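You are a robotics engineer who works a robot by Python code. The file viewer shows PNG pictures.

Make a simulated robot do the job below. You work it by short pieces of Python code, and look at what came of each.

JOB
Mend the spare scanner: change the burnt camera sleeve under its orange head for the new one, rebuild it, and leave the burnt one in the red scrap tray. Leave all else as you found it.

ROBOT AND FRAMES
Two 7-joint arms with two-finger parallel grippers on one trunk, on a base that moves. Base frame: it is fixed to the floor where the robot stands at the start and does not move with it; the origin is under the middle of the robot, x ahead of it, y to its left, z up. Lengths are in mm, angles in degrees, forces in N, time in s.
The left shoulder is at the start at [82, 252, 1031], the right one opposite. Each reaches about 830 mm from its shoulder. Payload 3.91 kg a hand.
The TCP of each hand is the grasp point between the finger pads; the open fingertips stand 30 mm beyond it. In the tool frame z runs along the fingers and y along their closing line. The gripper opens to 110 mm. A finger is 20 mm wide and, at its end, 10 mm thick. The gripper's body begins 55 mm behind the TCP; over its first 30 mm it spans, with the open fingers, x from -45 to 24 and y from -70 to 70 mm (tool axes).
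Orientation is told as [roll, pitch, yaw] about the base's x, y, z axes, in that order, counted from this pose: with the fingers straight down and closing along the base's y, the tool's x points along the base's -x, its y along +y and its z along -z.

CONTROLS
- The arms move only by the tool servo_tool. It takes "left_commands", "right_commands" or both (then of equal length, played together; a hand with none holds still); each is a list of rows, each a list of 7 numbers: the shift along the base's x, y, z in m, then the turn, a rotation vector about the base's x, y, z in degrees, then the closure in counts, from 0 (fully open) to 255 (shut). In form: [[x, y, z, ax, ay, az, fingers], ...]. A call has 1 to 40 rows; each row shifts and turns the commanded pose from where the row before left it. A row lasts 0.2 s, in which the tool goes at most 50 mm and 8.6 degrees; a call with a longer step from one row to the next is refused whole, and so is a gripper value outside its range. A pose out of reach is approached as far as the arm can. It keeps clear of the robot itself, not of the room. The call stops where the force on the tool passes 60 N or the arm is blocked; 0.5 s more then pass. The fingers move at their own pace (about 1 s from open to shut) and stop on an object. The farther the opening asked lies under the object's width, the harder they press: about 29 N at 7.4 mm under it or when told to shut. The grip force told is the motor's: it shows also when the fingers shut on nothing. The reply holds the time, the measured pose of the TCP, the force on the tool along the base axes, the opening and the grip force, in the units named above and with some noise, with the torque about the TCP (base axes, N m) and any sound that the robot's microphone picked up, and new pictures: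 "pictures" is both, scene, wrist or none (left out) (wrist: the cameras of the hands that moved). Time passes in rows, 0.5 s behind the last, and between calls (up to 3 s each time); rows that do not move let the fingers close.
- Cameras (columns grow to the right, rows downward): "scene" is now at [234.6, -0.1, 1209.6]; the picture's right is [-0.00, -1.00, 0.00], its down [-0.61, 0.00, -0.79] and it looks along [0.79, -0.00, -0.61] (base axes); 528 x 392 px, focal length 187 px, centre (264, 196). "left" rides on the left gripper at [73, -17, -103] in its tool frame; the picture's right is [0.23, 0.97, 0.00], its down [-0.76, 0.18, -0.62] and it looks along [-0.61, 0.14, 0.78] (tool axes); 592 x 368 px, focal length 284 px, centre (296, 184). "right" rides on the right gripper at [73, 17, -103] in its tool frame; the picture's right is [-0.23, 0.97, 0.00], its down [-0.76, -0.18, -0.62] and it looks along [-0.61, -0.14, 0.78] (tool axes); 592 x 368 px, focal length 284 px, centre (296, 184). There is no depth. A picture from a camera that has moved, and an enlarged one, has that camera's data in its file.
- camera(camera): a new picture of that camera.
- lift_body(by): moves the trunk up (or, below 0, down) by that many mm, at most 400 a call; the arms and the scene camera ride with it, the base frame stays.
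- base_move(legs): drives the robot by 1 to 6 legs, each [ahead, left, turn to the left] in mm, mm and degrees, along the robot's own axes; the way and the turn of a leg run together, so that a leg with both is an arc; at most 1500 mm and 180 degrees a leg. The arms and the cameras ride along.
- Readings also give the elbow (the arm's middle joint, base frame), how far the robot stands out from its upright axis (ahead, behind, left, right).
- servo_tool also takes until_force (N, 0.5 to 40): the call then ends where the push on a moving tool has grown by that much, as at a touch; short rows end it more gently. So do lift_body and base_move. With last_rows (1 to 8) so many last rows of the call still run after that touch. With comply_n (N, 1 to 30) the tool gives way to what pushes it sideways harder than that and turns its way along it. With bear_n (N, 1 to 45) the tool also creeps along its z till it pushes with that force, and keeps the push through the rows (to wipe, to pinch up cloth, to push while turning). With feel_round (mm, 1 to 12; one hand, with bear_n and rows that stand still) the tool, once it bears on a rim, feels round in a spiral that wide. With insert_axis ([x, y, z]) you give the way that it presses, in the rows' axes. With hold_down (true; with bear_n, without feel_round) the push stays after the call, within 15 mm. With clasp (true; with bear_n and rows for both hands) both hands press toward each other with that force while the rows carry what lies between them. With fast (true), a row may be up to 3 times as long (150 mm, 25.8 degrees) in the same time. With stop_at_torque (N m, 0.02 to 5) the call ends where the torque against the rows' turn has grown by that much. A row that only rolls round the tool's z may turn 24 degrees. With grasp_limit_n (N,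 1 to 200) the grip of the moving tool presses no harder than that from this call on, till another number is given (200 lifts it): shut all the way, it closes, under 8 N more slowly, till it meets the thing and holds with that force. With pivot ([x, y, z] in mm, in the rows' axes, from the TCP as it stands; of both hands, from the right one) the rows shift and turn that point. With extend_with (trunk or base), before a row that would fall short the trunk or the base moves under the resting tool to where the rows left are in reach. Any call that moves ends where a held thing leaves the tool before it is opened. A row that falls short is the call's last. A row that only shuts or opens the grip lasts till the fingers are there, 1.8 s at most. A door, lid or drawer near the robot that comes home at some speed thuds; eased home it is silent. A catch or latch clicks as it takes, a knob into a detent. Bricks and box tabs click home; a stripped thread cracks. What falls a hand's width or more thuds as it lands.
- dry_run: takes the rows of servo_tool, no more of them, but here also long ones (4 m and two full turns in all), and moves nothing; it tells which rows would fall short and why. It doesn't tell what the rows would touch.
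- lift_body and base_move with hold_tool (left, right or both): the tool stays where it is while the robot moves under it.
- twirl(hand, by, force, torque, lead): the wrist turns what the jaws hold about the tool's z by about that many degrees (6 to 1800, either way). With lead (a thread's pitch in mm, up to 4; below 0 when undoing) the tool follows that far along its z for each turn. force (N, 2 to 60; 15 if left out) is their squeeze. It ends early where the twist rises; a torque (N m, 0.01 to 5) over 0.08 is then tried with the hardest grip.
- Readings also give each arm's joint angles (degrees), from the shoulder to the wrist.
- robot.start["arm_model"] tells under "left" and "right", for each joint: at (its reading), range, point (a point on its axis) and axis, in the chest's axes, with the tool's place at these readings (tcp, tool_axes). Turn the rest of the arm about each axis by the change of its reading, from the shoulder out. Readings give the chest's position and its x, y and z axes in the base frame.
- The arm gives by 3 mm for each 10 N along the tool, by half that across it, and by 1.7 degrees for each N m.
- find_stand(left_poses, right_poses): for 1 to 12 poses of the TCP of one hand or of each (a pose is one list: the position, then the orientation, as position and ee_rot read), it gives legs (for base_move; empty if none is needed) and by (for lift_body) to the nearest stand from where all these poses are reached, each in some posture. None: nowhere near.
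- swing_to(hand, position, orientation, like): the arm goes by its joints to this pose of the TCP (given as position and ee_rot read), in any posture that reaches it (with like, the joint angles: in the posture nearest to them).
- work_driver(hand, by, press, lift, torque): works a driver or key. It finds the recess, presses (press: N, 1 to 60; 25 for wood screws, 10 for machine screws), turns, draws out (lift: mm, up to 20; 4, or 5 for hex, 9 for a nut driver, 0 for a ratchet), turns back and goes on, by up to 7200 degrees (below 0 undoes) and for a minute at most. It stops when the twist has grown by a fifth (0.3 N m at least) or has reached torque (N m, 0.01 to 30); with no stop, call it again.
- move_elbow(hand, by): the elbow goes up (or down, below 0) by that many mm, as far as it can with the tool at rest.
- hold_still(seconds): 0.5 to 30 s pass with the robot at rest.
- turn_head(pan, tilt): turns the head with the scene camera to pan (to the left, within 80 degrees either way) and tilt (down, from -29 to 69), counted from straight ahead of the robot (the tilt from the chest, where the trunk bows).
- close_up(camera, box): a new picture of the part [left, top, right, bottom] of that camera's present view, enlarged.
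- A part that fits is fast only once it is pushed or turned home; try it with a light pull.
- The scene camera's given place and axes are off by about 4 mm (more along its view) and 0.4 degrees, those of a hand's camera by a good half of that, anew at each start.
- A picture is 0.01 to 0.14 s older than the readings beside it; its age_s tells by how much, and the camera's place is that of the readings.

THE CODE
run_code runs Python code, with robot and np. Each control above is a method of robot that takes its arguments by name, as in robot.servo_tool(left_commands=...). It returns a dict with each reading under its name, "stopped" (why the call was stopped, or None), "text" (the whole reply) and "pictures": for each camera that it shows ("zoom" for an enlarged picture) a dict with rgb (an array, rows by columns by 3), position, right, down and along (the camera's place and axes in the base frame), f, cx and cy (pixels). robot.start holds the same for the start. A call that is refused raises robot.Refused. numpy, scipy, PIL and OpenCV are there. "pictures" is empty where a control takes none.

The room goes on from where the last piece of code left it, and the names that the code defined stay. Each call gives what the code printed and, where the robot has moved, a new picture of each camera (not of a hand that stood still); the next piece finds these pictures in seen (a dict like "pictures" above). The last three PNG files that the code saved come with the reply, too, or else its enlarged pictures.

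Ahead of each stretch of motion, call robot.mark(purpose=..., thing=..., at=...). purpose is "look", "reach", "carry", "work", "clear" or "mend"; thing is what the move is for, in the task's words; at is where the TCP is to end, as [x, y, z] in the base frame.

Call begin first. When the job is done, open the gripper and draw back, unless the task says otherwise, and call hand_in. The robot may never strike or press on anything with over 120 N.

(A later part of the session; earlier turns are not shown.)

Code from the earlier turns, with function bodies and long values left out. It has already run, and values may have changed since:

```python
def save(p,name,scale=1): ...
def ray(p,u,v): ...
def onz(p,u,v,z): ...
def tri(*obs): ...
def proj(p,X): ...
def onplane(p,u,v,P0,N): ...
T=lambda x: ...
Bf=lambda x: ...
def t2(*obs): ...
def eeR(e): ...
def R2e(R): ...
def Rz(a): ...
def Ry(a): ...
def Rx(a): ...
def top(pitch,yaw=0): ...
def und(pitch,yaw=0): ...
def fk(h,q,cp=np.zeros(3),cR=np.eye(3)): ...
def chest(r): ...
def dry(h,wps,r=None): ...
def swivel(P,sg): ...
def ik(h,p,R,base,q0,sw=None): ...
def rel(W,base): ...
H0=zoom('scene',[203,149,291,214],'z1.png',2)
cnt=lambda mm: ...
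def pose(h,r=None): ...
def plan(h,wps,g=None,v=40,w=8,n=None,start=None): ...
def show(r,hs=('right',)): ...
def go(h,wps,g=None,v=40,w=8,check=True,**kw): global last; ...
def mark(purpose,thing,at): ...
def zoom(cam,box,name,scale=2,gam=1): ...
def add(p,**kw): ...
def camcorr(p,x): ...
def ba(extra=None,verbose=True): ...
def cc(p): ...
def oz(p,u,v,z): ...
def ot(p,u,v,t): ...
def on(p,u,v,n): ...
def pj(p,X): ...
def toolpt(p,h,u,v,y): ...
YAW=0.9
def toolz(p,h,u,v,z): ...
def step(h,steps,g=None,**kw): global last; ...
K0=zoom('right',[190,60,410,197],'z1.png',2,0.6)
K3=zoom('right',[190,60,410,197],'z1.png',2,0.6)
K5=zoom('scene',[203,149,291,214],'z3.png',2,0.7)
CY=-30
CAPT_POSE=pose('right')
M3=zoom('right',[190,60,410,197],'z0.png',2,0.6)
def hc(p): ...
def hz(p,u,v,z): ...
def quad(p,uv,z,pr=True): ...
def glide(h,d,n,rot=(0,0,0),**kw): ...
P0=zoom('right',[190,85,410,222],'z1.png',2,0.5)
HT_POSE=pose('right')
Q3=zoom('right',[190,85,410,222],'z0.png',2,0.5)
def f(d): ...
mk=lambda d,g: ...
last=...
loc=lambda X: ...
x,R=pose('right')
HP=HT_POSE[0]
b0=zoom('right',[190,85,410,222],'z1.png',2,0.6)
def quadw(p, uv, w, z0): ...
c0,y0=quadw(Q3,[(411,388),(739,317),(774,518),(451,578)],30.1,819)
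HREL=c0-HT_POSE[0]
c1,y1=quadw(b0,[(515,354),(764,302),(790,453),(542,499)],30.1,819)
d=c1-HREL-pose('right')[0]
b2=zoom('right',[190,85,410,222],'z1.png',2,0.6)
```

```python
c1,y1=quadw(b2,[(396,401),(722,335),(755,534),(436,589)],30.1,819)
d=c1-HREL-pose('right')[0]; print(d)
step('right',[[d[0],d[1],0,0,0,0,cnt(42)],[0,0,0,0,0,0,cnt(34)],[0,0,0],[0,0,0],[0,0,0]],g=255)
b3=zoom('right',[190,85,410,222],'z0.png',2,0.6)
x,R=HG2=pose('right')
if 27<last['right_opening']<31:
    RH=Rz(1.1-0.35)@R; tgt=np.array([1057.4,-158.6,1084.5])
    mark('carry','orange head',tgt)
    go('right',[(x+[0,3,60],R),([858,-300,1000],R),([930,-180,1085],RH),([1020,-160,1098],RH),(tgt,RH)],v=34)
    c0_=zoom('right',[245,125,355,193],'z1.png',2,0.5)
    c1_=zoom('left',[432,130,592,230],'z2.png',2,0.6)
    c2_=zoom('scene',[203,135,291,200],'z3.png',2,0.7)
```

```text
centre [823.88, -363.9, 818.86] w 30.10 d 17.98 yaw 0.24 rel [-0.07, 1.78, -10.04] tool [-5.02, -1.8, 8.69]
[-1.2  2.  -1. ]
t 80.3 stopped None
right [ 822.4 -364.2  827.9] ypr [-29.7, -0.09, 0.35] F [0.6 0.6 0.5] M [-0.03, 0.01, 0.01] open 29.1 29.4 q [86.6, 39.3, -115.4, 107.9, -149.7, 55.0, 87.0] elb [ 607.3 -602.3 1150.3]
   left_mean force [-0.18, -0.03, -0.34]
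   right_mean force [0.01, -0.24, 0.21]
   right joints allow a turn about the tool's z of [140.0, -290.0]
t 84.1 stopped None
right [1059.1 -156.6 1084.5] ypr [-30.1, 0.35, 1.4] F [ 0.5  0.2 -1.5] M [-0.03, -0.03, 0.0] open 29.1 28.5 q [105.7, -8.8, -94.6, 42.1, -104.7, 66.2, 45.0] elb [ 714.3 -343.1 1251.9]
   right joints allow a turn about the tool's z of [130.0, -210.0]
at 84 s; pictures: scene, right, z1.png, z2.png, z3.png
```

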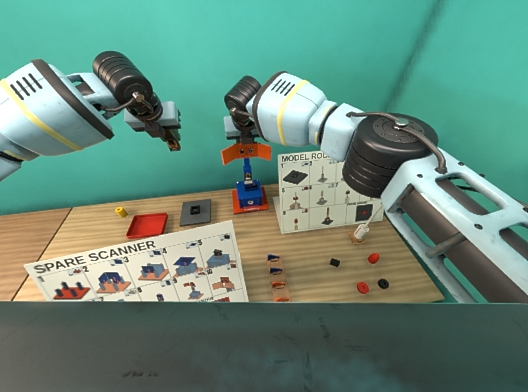

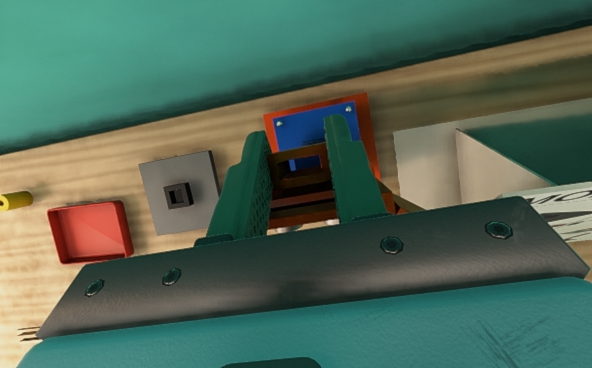

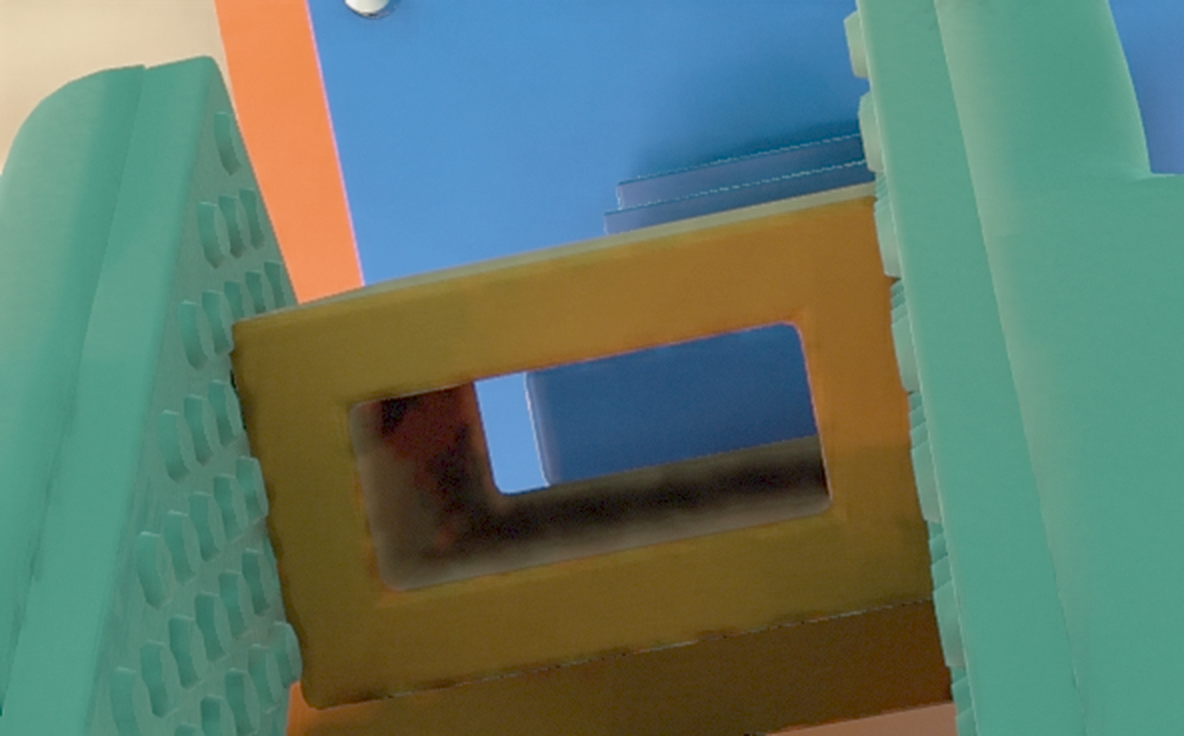

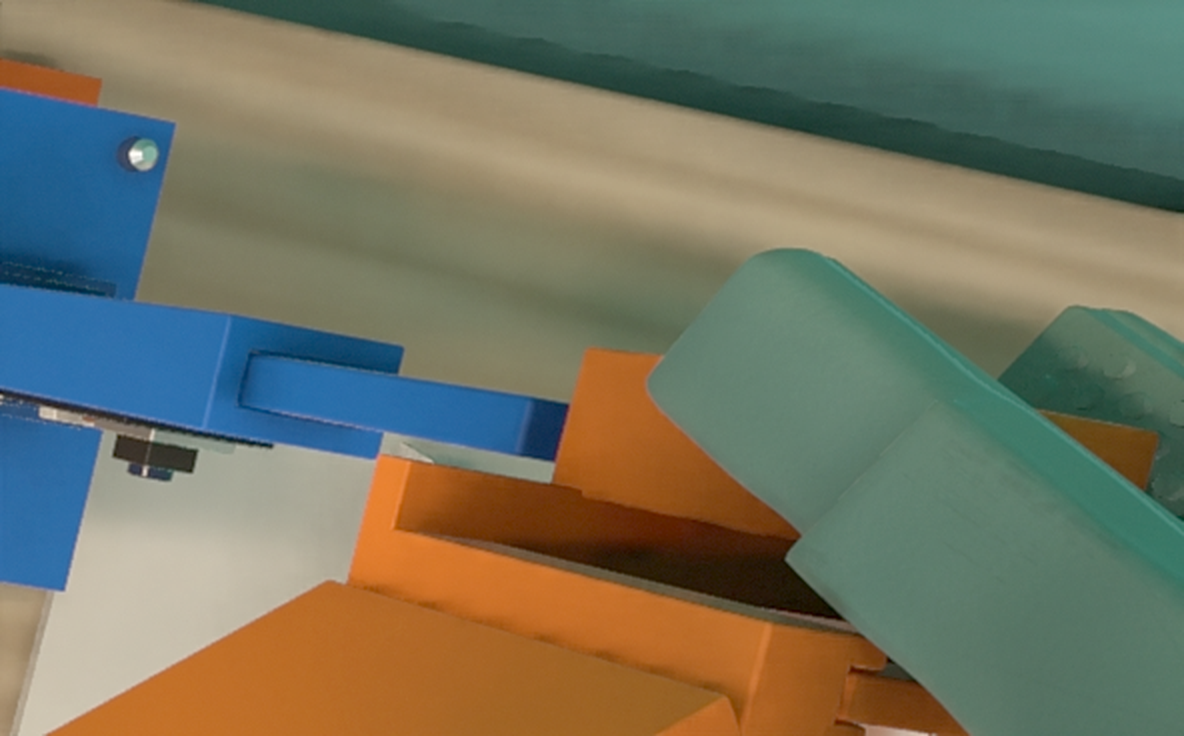

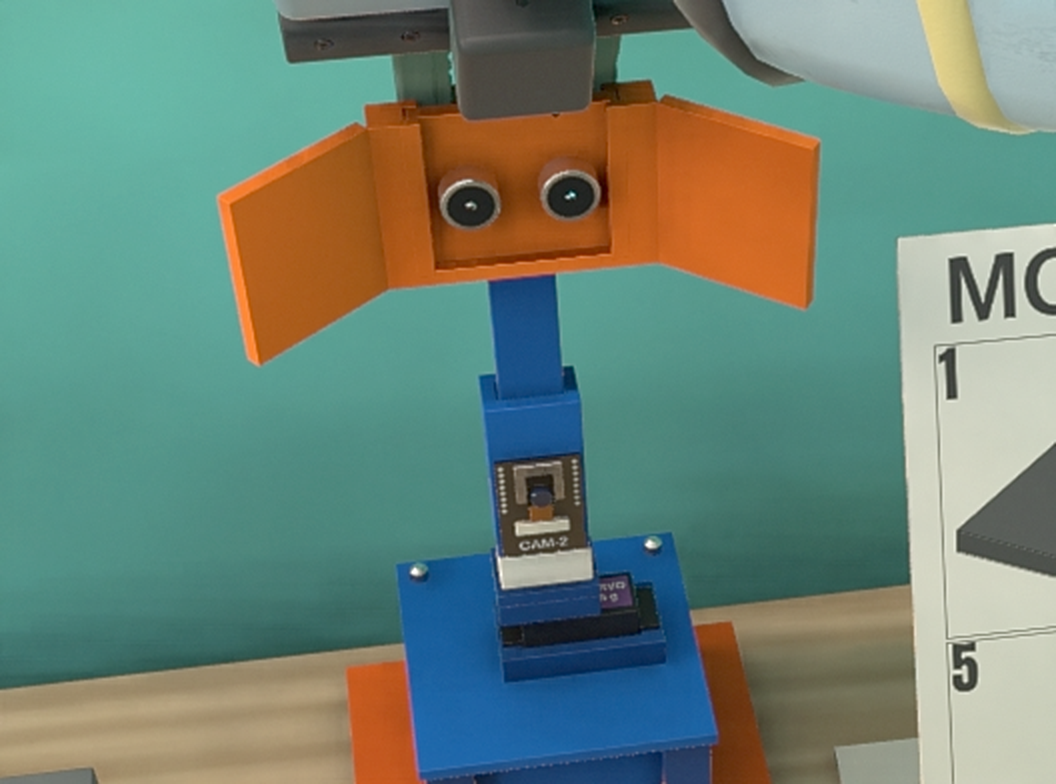

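```python
x,R=pose('right'); HAX=HG2[1].T@np.array([0,0,1.]); print('axis',(R@HAX).round(4).tolist())
zt=x[2]-9.3; zb=zt-40
p=c0_
print('bore left',loc(hz(p,473,385,zb)),loc(hz(p,494,480,zb)),'front',loc(hz(p,512,494,zb)),loc(hz(p,812,436,zb)))
print('top bore left',loc(hz(p,351,420,zt)),loc(hz(p,381,570,zt)),'front',loc(hz(p,400,591,zt)),loc(hz(p,815,515,zt)),'back',loc(hz(p,480,380,zt)),loc(hz(p,780,323,zt)),'right',loc(hz(p,802,340,zt)),loc(hz(p,830,495,zt)))
print('mast left',loc(hz(p,525,378,1024.5)),loc(hz(p,545,478,1024.5)),'corner',loc(hz(p,550,487,1024.5)))
print('left cam socket',ot(c1_,587,348,-144.0),ot(c1_,553,483,-144.0),ot(c1_,1160,433,-174),'mast',ot(c1_,532,396,-149.6),ot(c1_,515,455,-149.6))
print('ref P0 bore front',loc(hz(P0,550,468,1032)),loc(hz(P0,705,439,1032)),'mast front',loc(hz(P0,562,459,1024.5)),loc(hz(P0,703,433,1024.5)),'left',loc(hz(P0,537,420,1032)),loc(hz(P0,550,420,1024.5)))
print('frame front bottom',on(c2_,388,289,1029),on(c2_,658,263,1030.3),'wings',on(c2_,259,366,1003),on(c2_,808,309,1005.5))
print('ref',on(H0,413,293,1028.1),on(H0,665,265,1029.3),on(H0,294,368,1002),on(H0,803,312,1004.5))
```

```text
axis [-0.0068, -0.0077, 0.9999]
bore left [4.41, 12.41, 1035.2] [-1.26, 12.28, 1035.2] front [-2.26, 11.4, 1035.2] [-2.1, -6.41, 1035.2]
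top bore left [5.7, 11.87, 1075.2] [-1.27, 11.9, 1075.2] front [-2.37, 11.23, 1075.2] [-2.32, -7.99, 1075.2] back [6.39, 5.71, 1075.2] [6.39, -8.01, 1075.2] right [5.47, -8.83, 1075.2] [-1.55, -8.81, 1075.2]
mast left [3.76, 10.84, 1024.5] [-2.54, 10.81, 1024.5] corner [-3.15, 10.61, 1024.5]
left cam socket [1068.7 -144.  1038.1] [1051.9 -144.  1038.6] [1069.4 -174.  1077.3] mast [1062.2 -149.6 1026.4] [1054.5 -149.6 1026.3]
ref P0 bore front [-3.0, 9.23, 1032.0] [-3.06, -9.17, 1032.0] mast front [-2.85, 8.65, 1024.5] [-2.96, -8.76, 1024.5] left [2.8, 9.6, 1032.0] [2.09, 9.14, 1024.5]
frame front bottom [1029.  -121.2 1037.1] [1030.3 -196.9 1036.6] wings [1003.   -85.1 1035.1] [1005.5 -235.4 1034.9]
ref [1028.1 -121.7  974.6] [1029.3 -197.8  974.7] [1002.   -85.5  973.3] [1004.5 -235.9  972.5]
at 84 s; pictures: none, as the robot has not moved
```

```python
mark('carry','orange head',pose('right')[0]+[-1.45,-0.67,-7.5])
glide('right',[-1.45,-0.67,-7.5],3,rot=(-0.44,0.3,0),until_force=6)
d0=zoom('right',[245,125,355,193],'z1.png',2,0.5)
d1=zoom('left',[432,130,592,230],'z2.png',2,0.6)
```

```text
t 85.1 stopped None
right [1058.  -159.8 1077.9] ypr [-29.5, -0.17, 1.4] F [-0.4 -0.8  0. ] M [-0.01, -0.0, 0.01] open 29.1 29.1 q [105.1, -9.1, -95.0, 41.7, -104.8, 66.2, 44.9] elb [ 713.5 -342.4 1251.6]
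   right joints allow a turn about the tool's z of [130.0, -210.0]
at 85 s; pictures: scene, right, z1.png, z2.png
```

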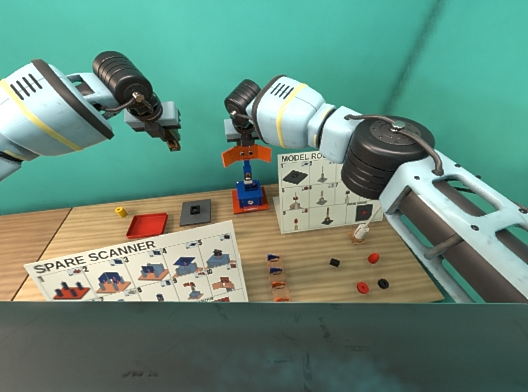

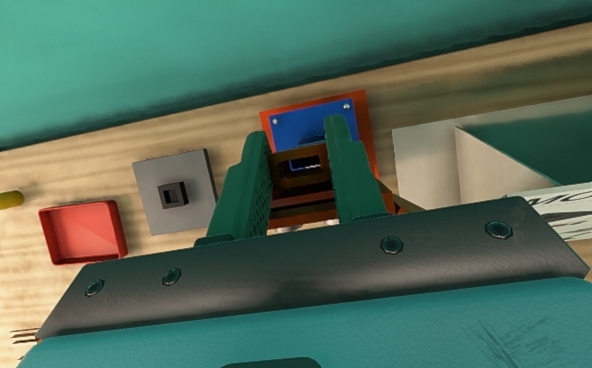

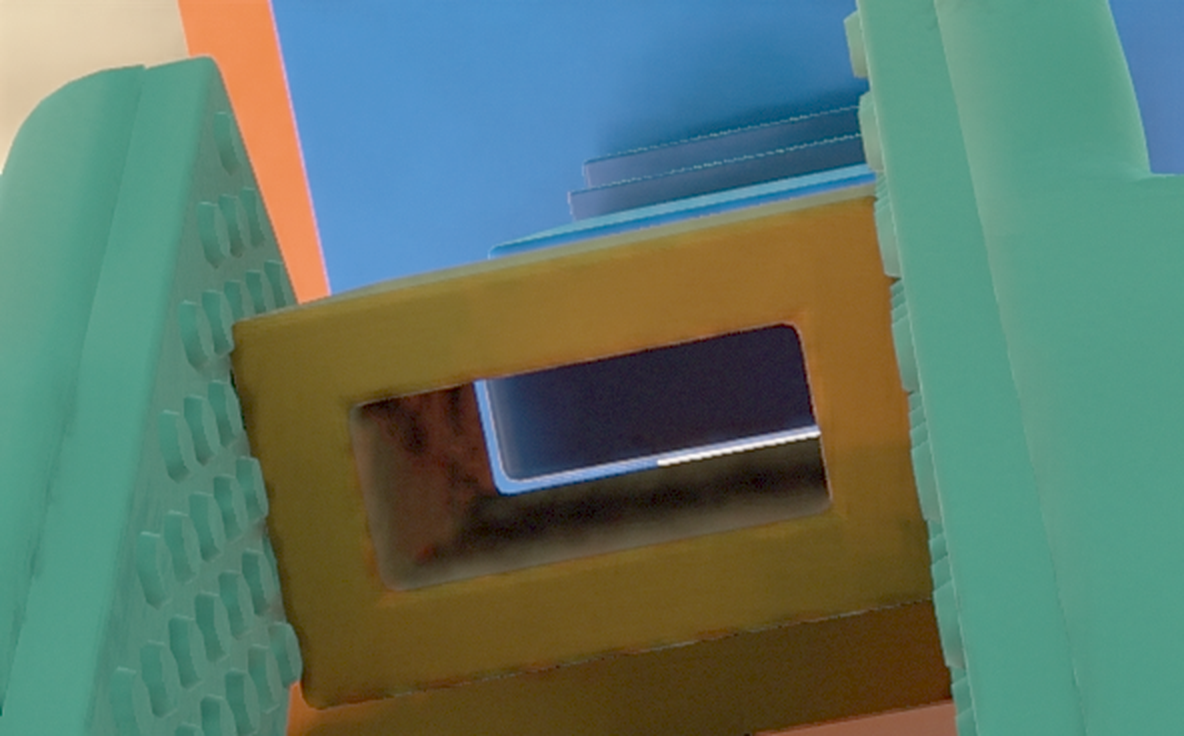

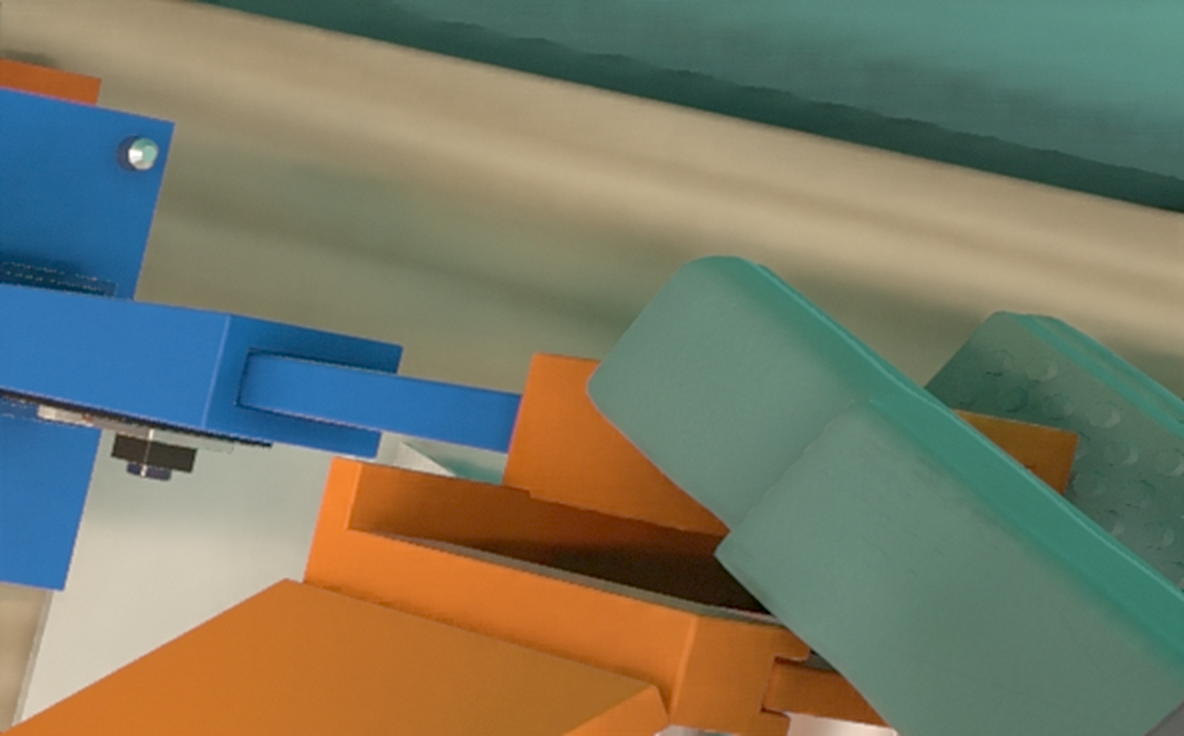

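```python
x,R=pose('right')
mark('work','orange head: slide it down the mast',x+[0,0,-54])
step('right',[[0,0.12,-2],[0,0,-2],[0,0,-2],[0,0,-3]]+[[0,0,-5]]*8+[[0,0,-2]]+[[0,0,-1]]*8,until_force=7)
e0=zoom('right',[190,85,410,222],'z1.png',2,0.5)
e1=zoom('left',[392,115,592,239],'z2.png',2,0.6)
e2=zoom('scene',[203,149,291,214],'z3.png',2,0.7)
```

```text
t 89.8 stopped stopped in row 21 (right hand): the force on the tool changed by as much as was asked; the commanded pose now lies on the row's line, as far along as the tool got
right [1057.3 -158.7 1024.3] ypr [-29.5, -0.09, 1.45] F [-0.5 -0.2  1. ] M [-0.01, -0.08, -0.01] open 29.1 29.2 q [100.3, -9.6, -97.3, 40.8, -107.4, 61.9, 46.3] elb [ 713.7 -338.9 1220.9]
   right joints allow a turn about the tool's z of [130.0, -220.0]
   stopped in row 21 (right hand) the force on the tool changed by as much as was asked; the commanded pose now lies on the row's line, as far along as the tool got
at 90 s; pictures: scene, right, z1.png, z2.png, z3.png
```

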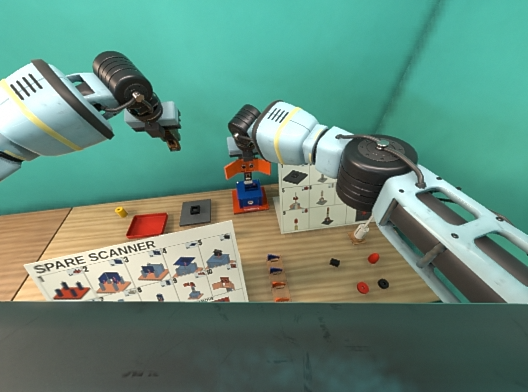

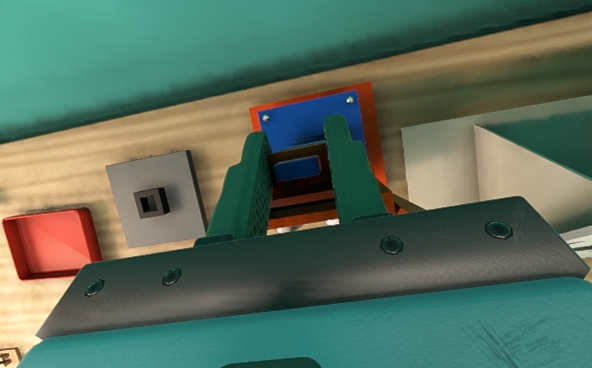

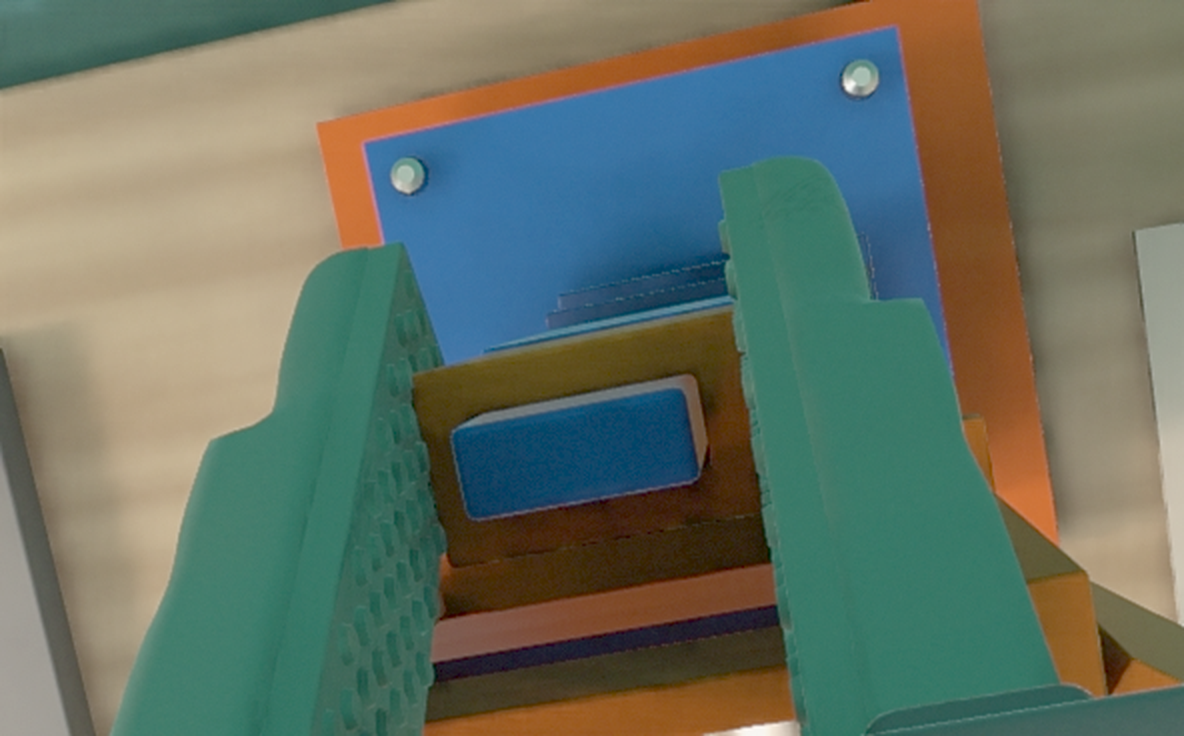

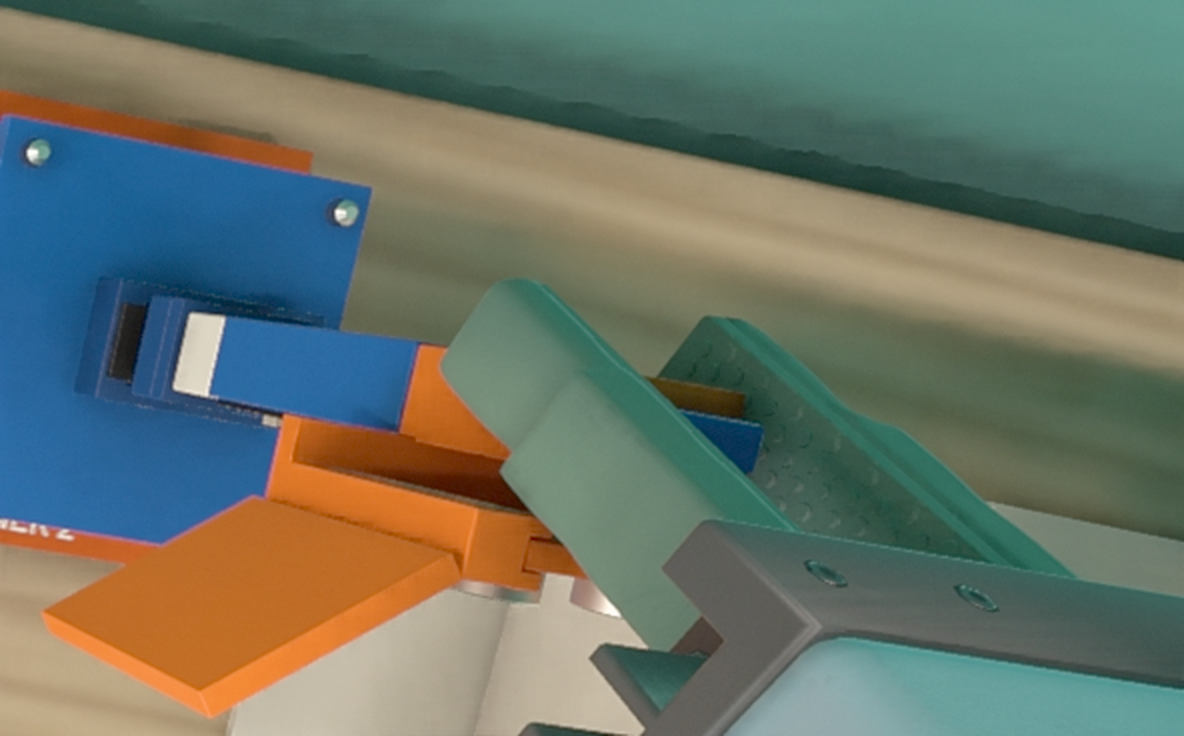

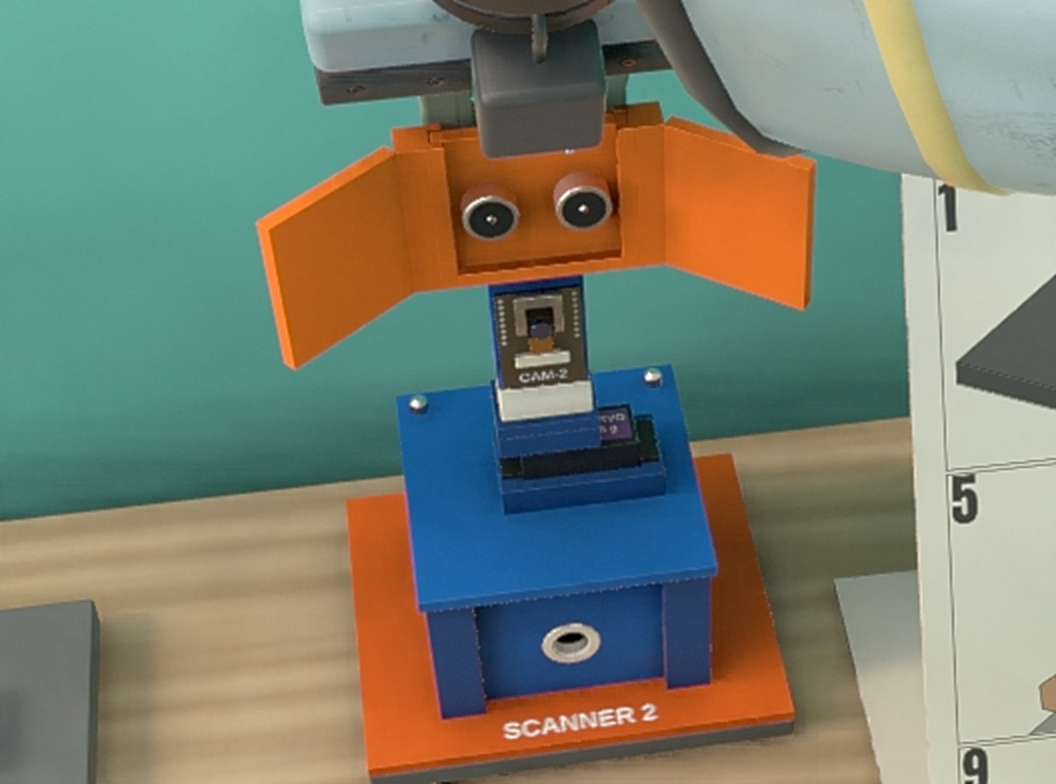

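```python
x,R=pose('right')
mark('clear','orange head',x+[0,0,55])
step('right',[[0,0,0]],g=cnt(50))
CP=CAPT_POSE[0]
mark('reach','black cap',CP+[0,0,48])
go('right',[(x+[0,0,52],R),([975,-190,1092],top(31,YAW)),([830,-325,1000],top(32,-22)),(CP+[12,5,95],top(32,CY)),(CP+[0,0,48],top(32,CY))],v=30)
f0=zoom('right',[190,60,410,197],'z1.png',2,0.6)
f1=zoom('scene',[203,149,291,214],'z2.png',2,0.7)
f2=zoom('left',[432,130,592,230],'z3.png',2,0.6)
```

```text
t 90.4 stopped None
right [1056.7 -158.3 1022.4] ypr [-29.5, -0.09, 1.45] F [ 0.4 -0.2  0.2] M [0.02, -0.01, 0.0] open 50.5 0.1 q [100.2, -9.5, -97.3, 40.8, -107.5, 61.8, 46.4] elb [ 716.1 -338.2 1220. ]
   left_mean force [-0.19, -0.09, -0.26]
   right_mean force [0.29, 0.37, 0.23]
   right joints allow a turn about the tool's z of [130.0, -220.0]
t 95.0 stopped None
right [ 721.3 -411.3  858.9] ypr [-32.0, -0.17, -30.31] F [-0.1 -0.8 -1. ] M [-0.01, 0.0, -0.02] open 50.5 0.1 q [90.9, 44.9, -124.1, 128.3, -154.7, 80.8, 124.6] elb [ 589.2 -625.  1172.1]
   right joints allow a turn about the tool's z of [70.0, -310.0]
at 95 s; pictures: scene, right, z1.png, z2.png, z3.png
```

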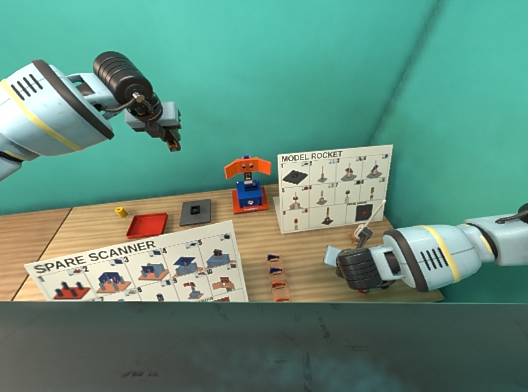

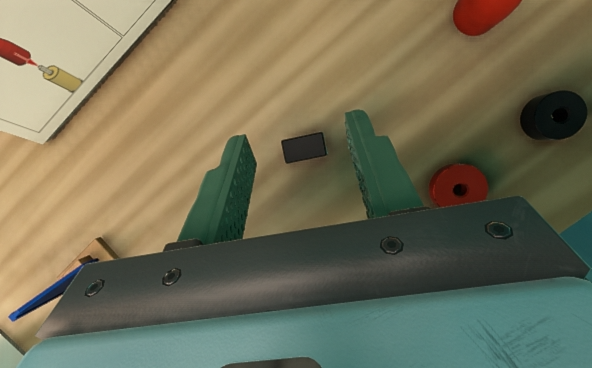

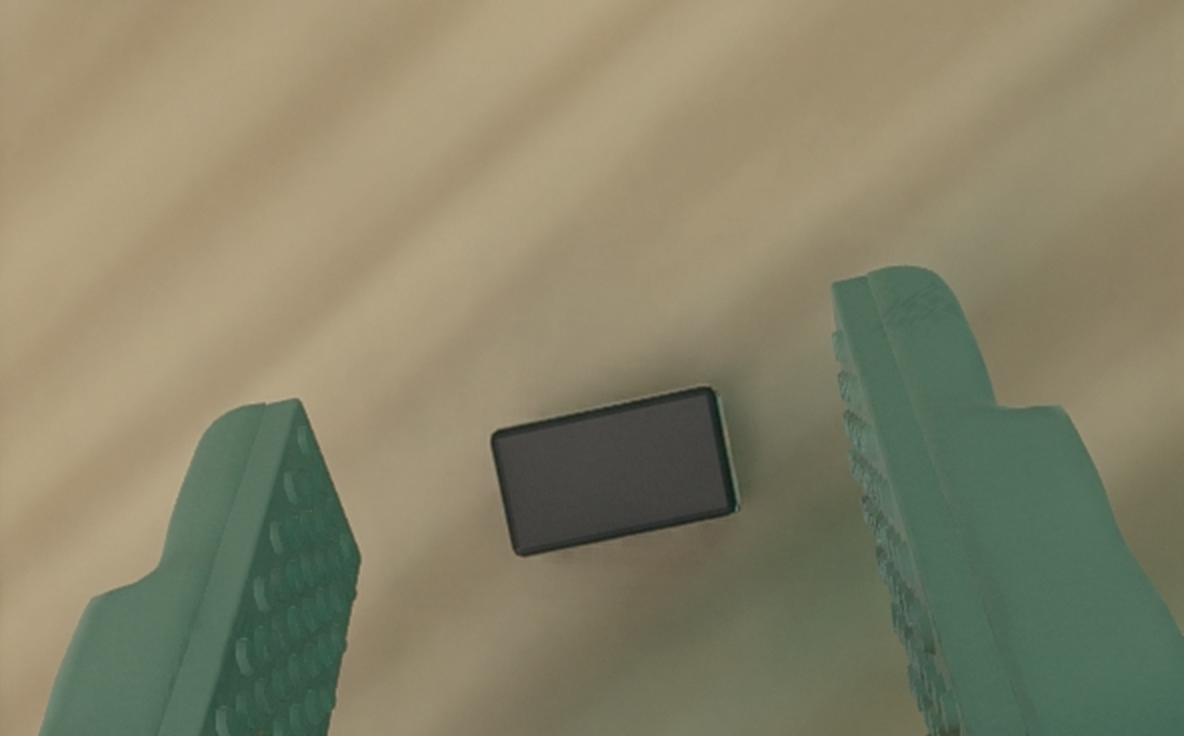

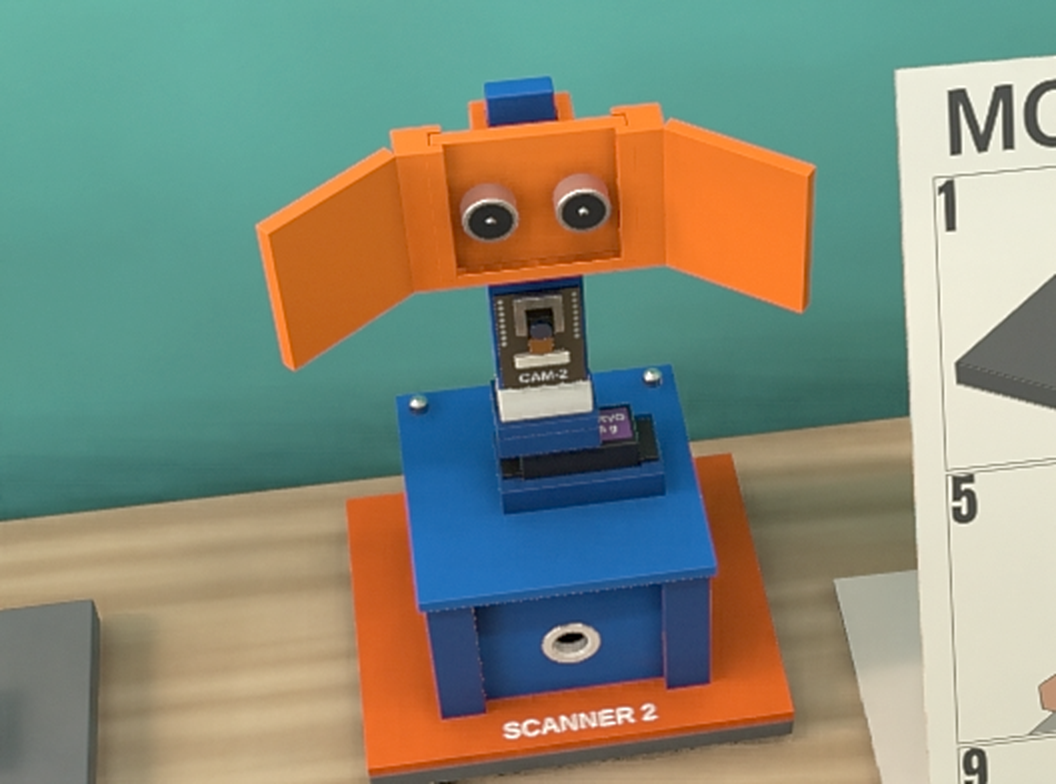

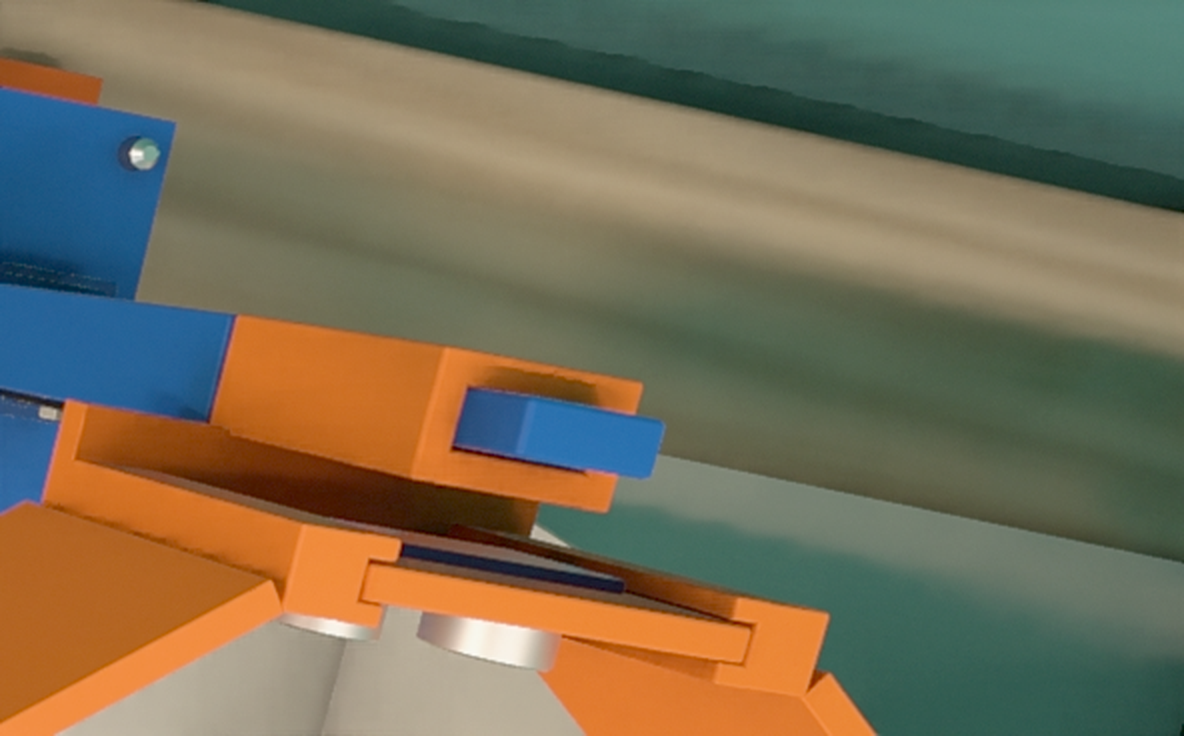

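```python
c0,y0=quadw(M3,[(404,416),(705,351),(737,527),(438,584)],27.67,803); CREL=c0-CAPT_POSE[0]
c1,y1=quadw(f0,[(488,432),(714,383),(738,514),(515,558)],27.67,803)
d=c1-CREL-pose('right')[0]; d[2]=max(d[2],-46.3); print(d)
mark('reach','black cap',pose('right')[0]+d)
glide('right',d,7,rot=(0,0,0.3))
g0=zoom('right',[190,60,410,197],'z1.png',2,0.6)
```

```text
centre [731.82, -416.15, 803.22] w 27.67 d 15.59 yaw -29.86 rel [10.38, -5.93, -9.48] tool [5.11, 0.0, 14.37]
centre [731.95, -417.07, 801.93] w 27.67 d 15.66 yaw -29.95 rel [10.61, -5.78, -56.97] tool [-19.95, -0.53, 54.71]
[  0.2   0.3 -46.3]
t 96.8 stopped None
right [ 721.9 -408.4  814.8] ypr [-31.9, -0.17, -29.71] F [ 0.2 -0.  -0.1] M [-0.0, -0.01, 0.0] open 50.5 0.2 q [85.7, 42.0, -125.7, 121.4, -159.3, 77.1, 126.4] elb [ 594.2 -615.3 1144.7]
   right joints allow a turn about the tool's z of [60.0, -310.0]
at 97 s; pictures: scene, right, z1.png
```

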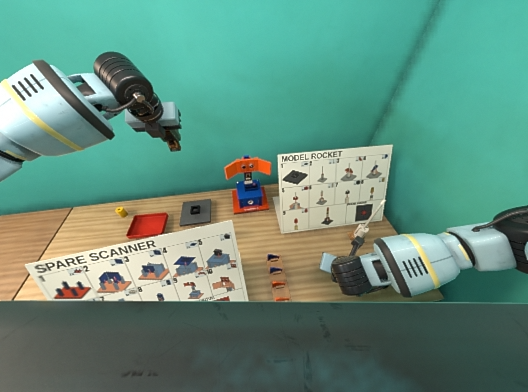

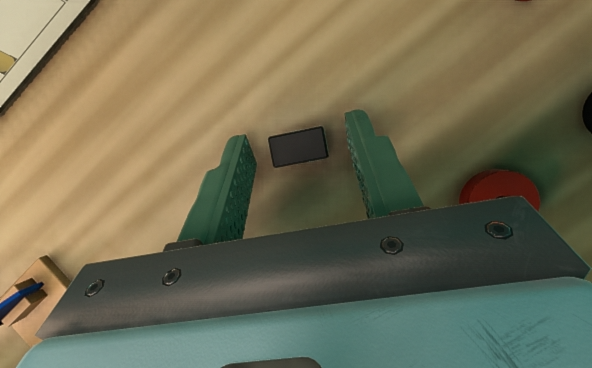

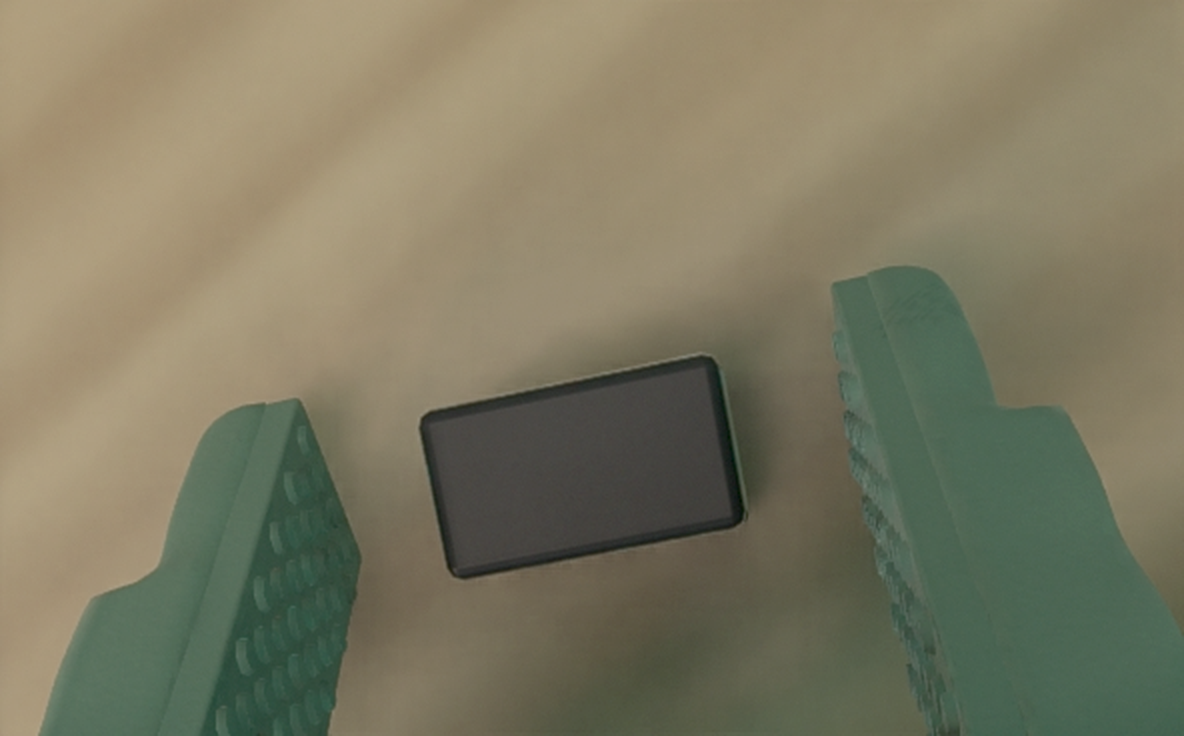

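```python
c1,y1=quadw(g0,[(416,414),(713,351),(744,526),(450,581)],27.67,803)
d=c1-CREL-pose('right')[0]; print(d)
step('right',[[d[0],d[1],-0.6,0,0,0,cnt(41)],[0,0,0,0,0,0,cnt(32)],[0,0,0],[0,0,0],[0,0,0]],g=255)
g1=zoom('right',[190,60,410,197],'z0.png',2,0.6)
x,R=CG2=pose('right')
if 26<last['right_opening']<29:
    RC=Rz(1.05+29.8)@R; tgt=np.array([1046.2,-158.9,1067.5])
    mark('carry','black cap',tgt)
    go('right',[(x+[8,5,60],R),([830,-325,1000],Rz(10)@R),([975,-190,1090],RC),([1035,-162,1085],RC),(tgt,RC)],v=32)
    h0=zoom('right',[190,60,410,197],'z1.png',2,0.6)
    h1=zoom('left',[432,130,592,230],'z2.png',2,0.6)
    h2=zoom('scene',[203,135,291,200],'z3.png',2,0.7)
```

```text
centre [732.0, -414.94, 802.74] w 27.67 d 15.77 yaw -29.82 rel [10.07, -6.5, -12.06] tool [3.78, 0.62, 16.56]
[-0.4 -0.4 -2.6]
t 98.5 stopped None
right [ 721.1 -409.   814.8] ypr [-31.9, -0.17, -29.71] F [-0.4  0.2  0.7] M [0.02, -0.05, 0.0] open 27.2 29.4 q [85.6, 42.2, -125.7, 121.5, -159.4, 76.9, 126.3] elb [ 593.3 -612.2 1144.6]
   left_mean force [0.02, -0.04, -0.5]
   right_mean force [-0.08, 0.04, 0.11]
   right joints allow a turn about the tool's z of [60.0, -310.0]
t 102.9 stopped None
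right [1047.  -160.2 1068.5] ypr [-32.1, 0.0, 0.8] F [ 0.5 -0.3 -0.2] M [-0.02, 0.03, 0.02] open 27.2 29.1 q [105.5, -5.2, -98.7, 51.3, -107.4, 63.7, 53.2] elb [ 714.4 -362.7 1252. ]
   right joints allow a turn about the tool's z of [120.0, -220.0]
at 103 s; pictures: scene, right, z1.png, z2.png, z3.png
```

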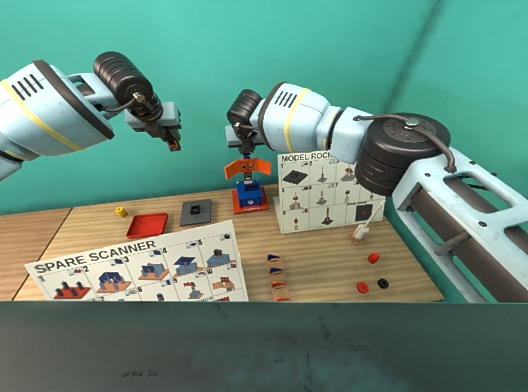

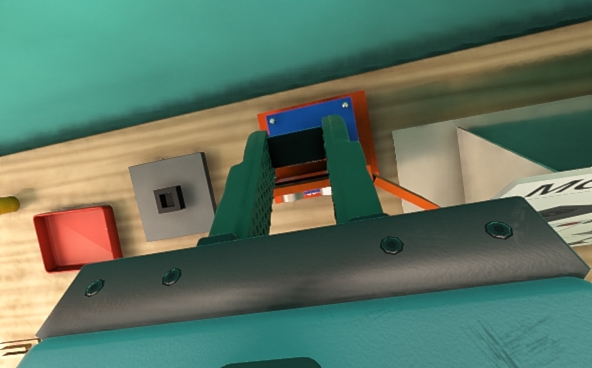

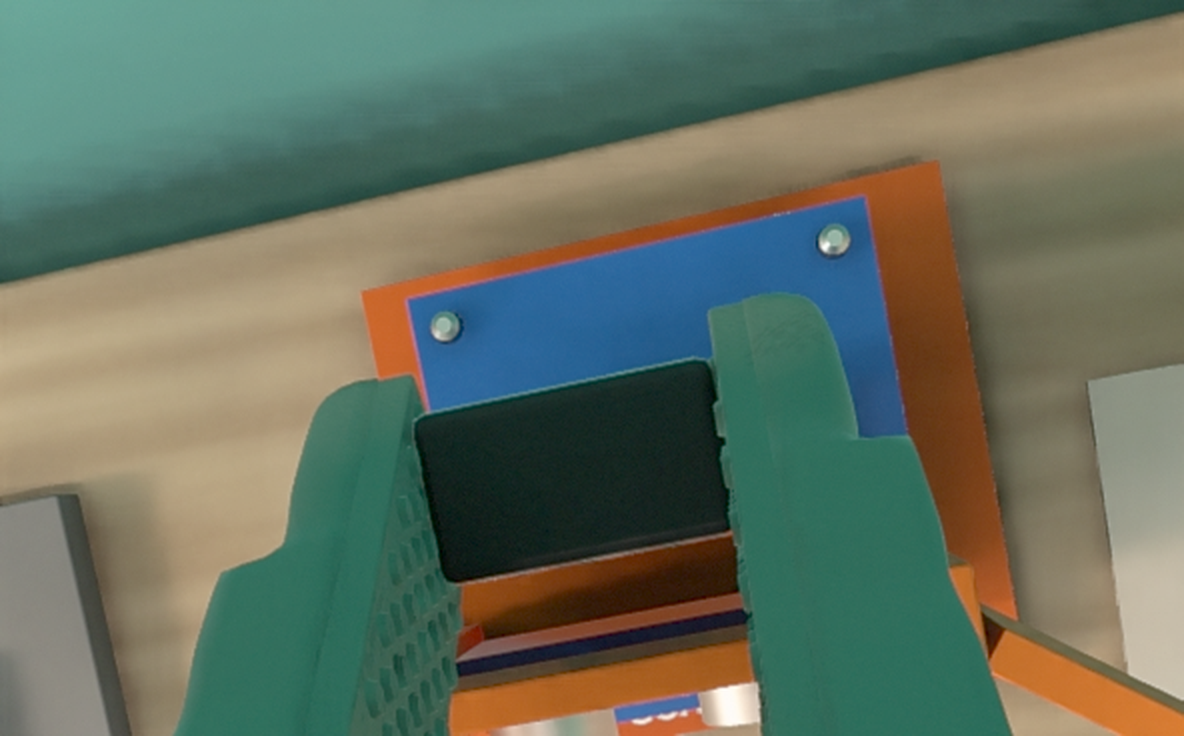

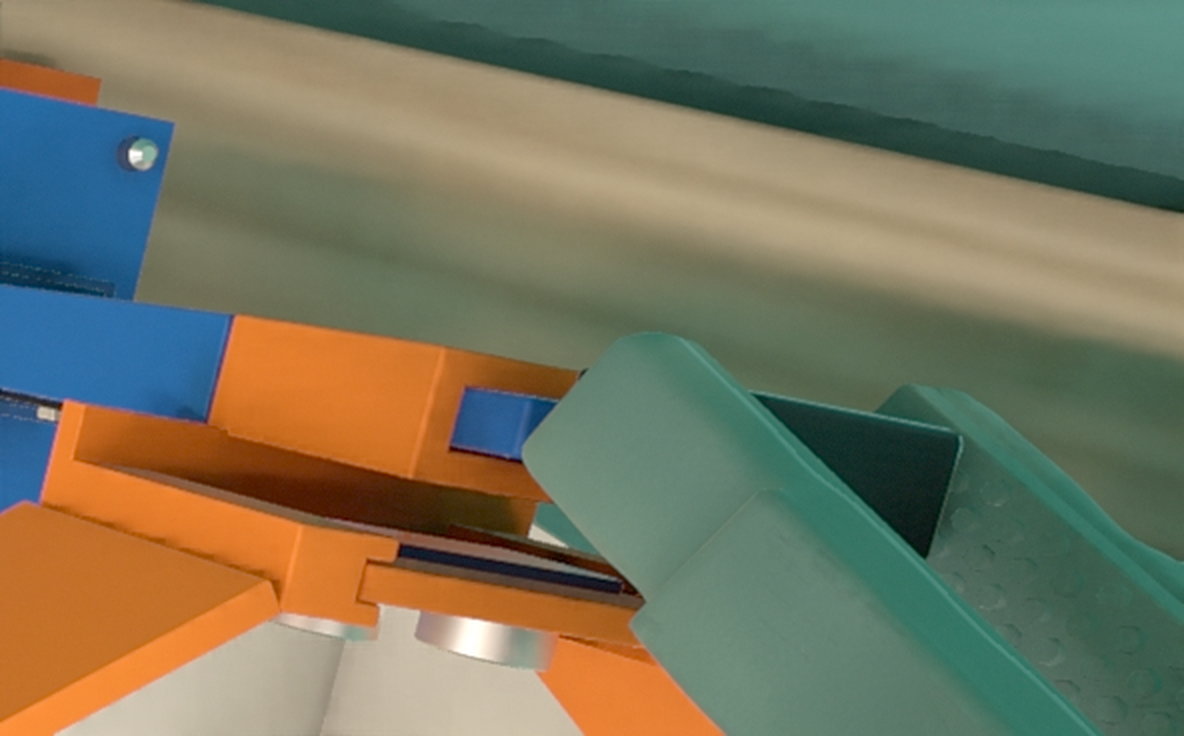

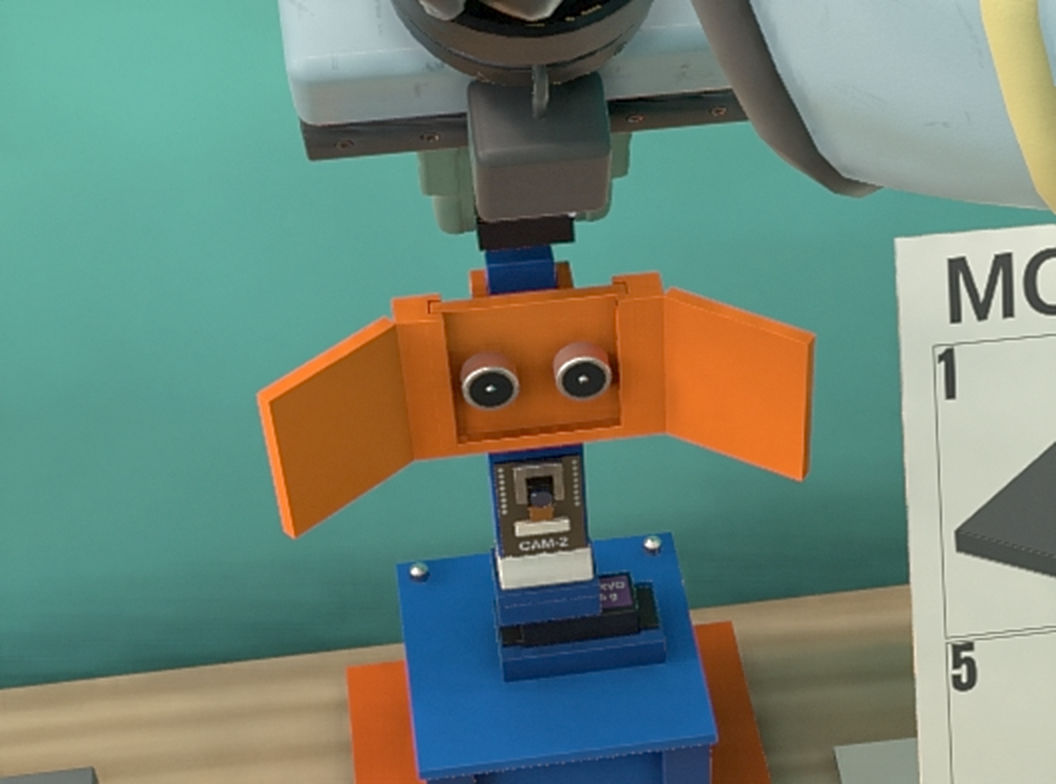

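```python
h3=zoom('left',[484,155,574,211],'z1.png',2,0.5)
print('scene cap',on(h2,479,251,1049.6),on(h2,574,242,1050.1),'mast',on(h2,486,266,1053.2),on(h2,554,260,1053.6))
print('ref K5 cap',on(K5,476,66,1049.6),on(K5,571,57,1050.1),'mast',on(K5,487,97,1053.2),on(K5,554,91,1053.6))
print('left cap',ot(h1,583,369,-146.5),ot(h1,760,393,-147.5),ot(h1,958,433,-174),'mast',ot(h1,532,395,-149.6),ot(h1,515,455,-149.6),ot(f2,665,422,-169.6),ot(f2,534,395,-149.6))
for p,uv in[(K0,[(435,315),(847,224)]),(K3,[(452,327),(836,243)]),(h0,[(445,326),(834,240)])]:
    x,R=pose('right',p['r']); S=np.array([hz(p,u,v,862.6) for u,v in uv]); print((S.mean(0)-x).round(2).tolist(),np.degrees(np.arctan2(S[1,0]-S[0,0],S[0,1]-S[1,1])),np.linalg.norm(S[0]-S[1]))
print((pose('right')[1]@CG2[1].T@[0,0,1]).round(4).tolist())
```

```text
scene cap [1049.6 -147.7 1032.3] [1050.1 -175.1 1032.1] mast [1053.2 -149.4 1024.2] [1053.6 -169.3 1023.9]
ref K5 cap [1049.6 -147.3 1038.3] [1050.1 -174.6 1038.1] mast [1053.2 -149.7 1024.6] [1053.6 -169.3 1024.3]
left cap [1066.3 -146.5 1035.8] [1066.3 -147.5 1057.8] [1066.5 -174.  1057.7] mast [1062.4 -149.6 1026.4] [1054.5 -149.6 1026.3] [1062.3 -169.6 1025.7] [1062.3 -149.6 1026.3]
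[54.65, 0.36, -187.0] 1.1040000194217936 84.79555613102326
[53.74, 1.52, -208.3] 1.0118909006654915 84.37851508636167
[54.01, 2.47, -205.9] 0.9637254293966125 84.9590068961773
[-0.0034, -0.003, 1.0]
at 103 s; pictures: z1.png
```

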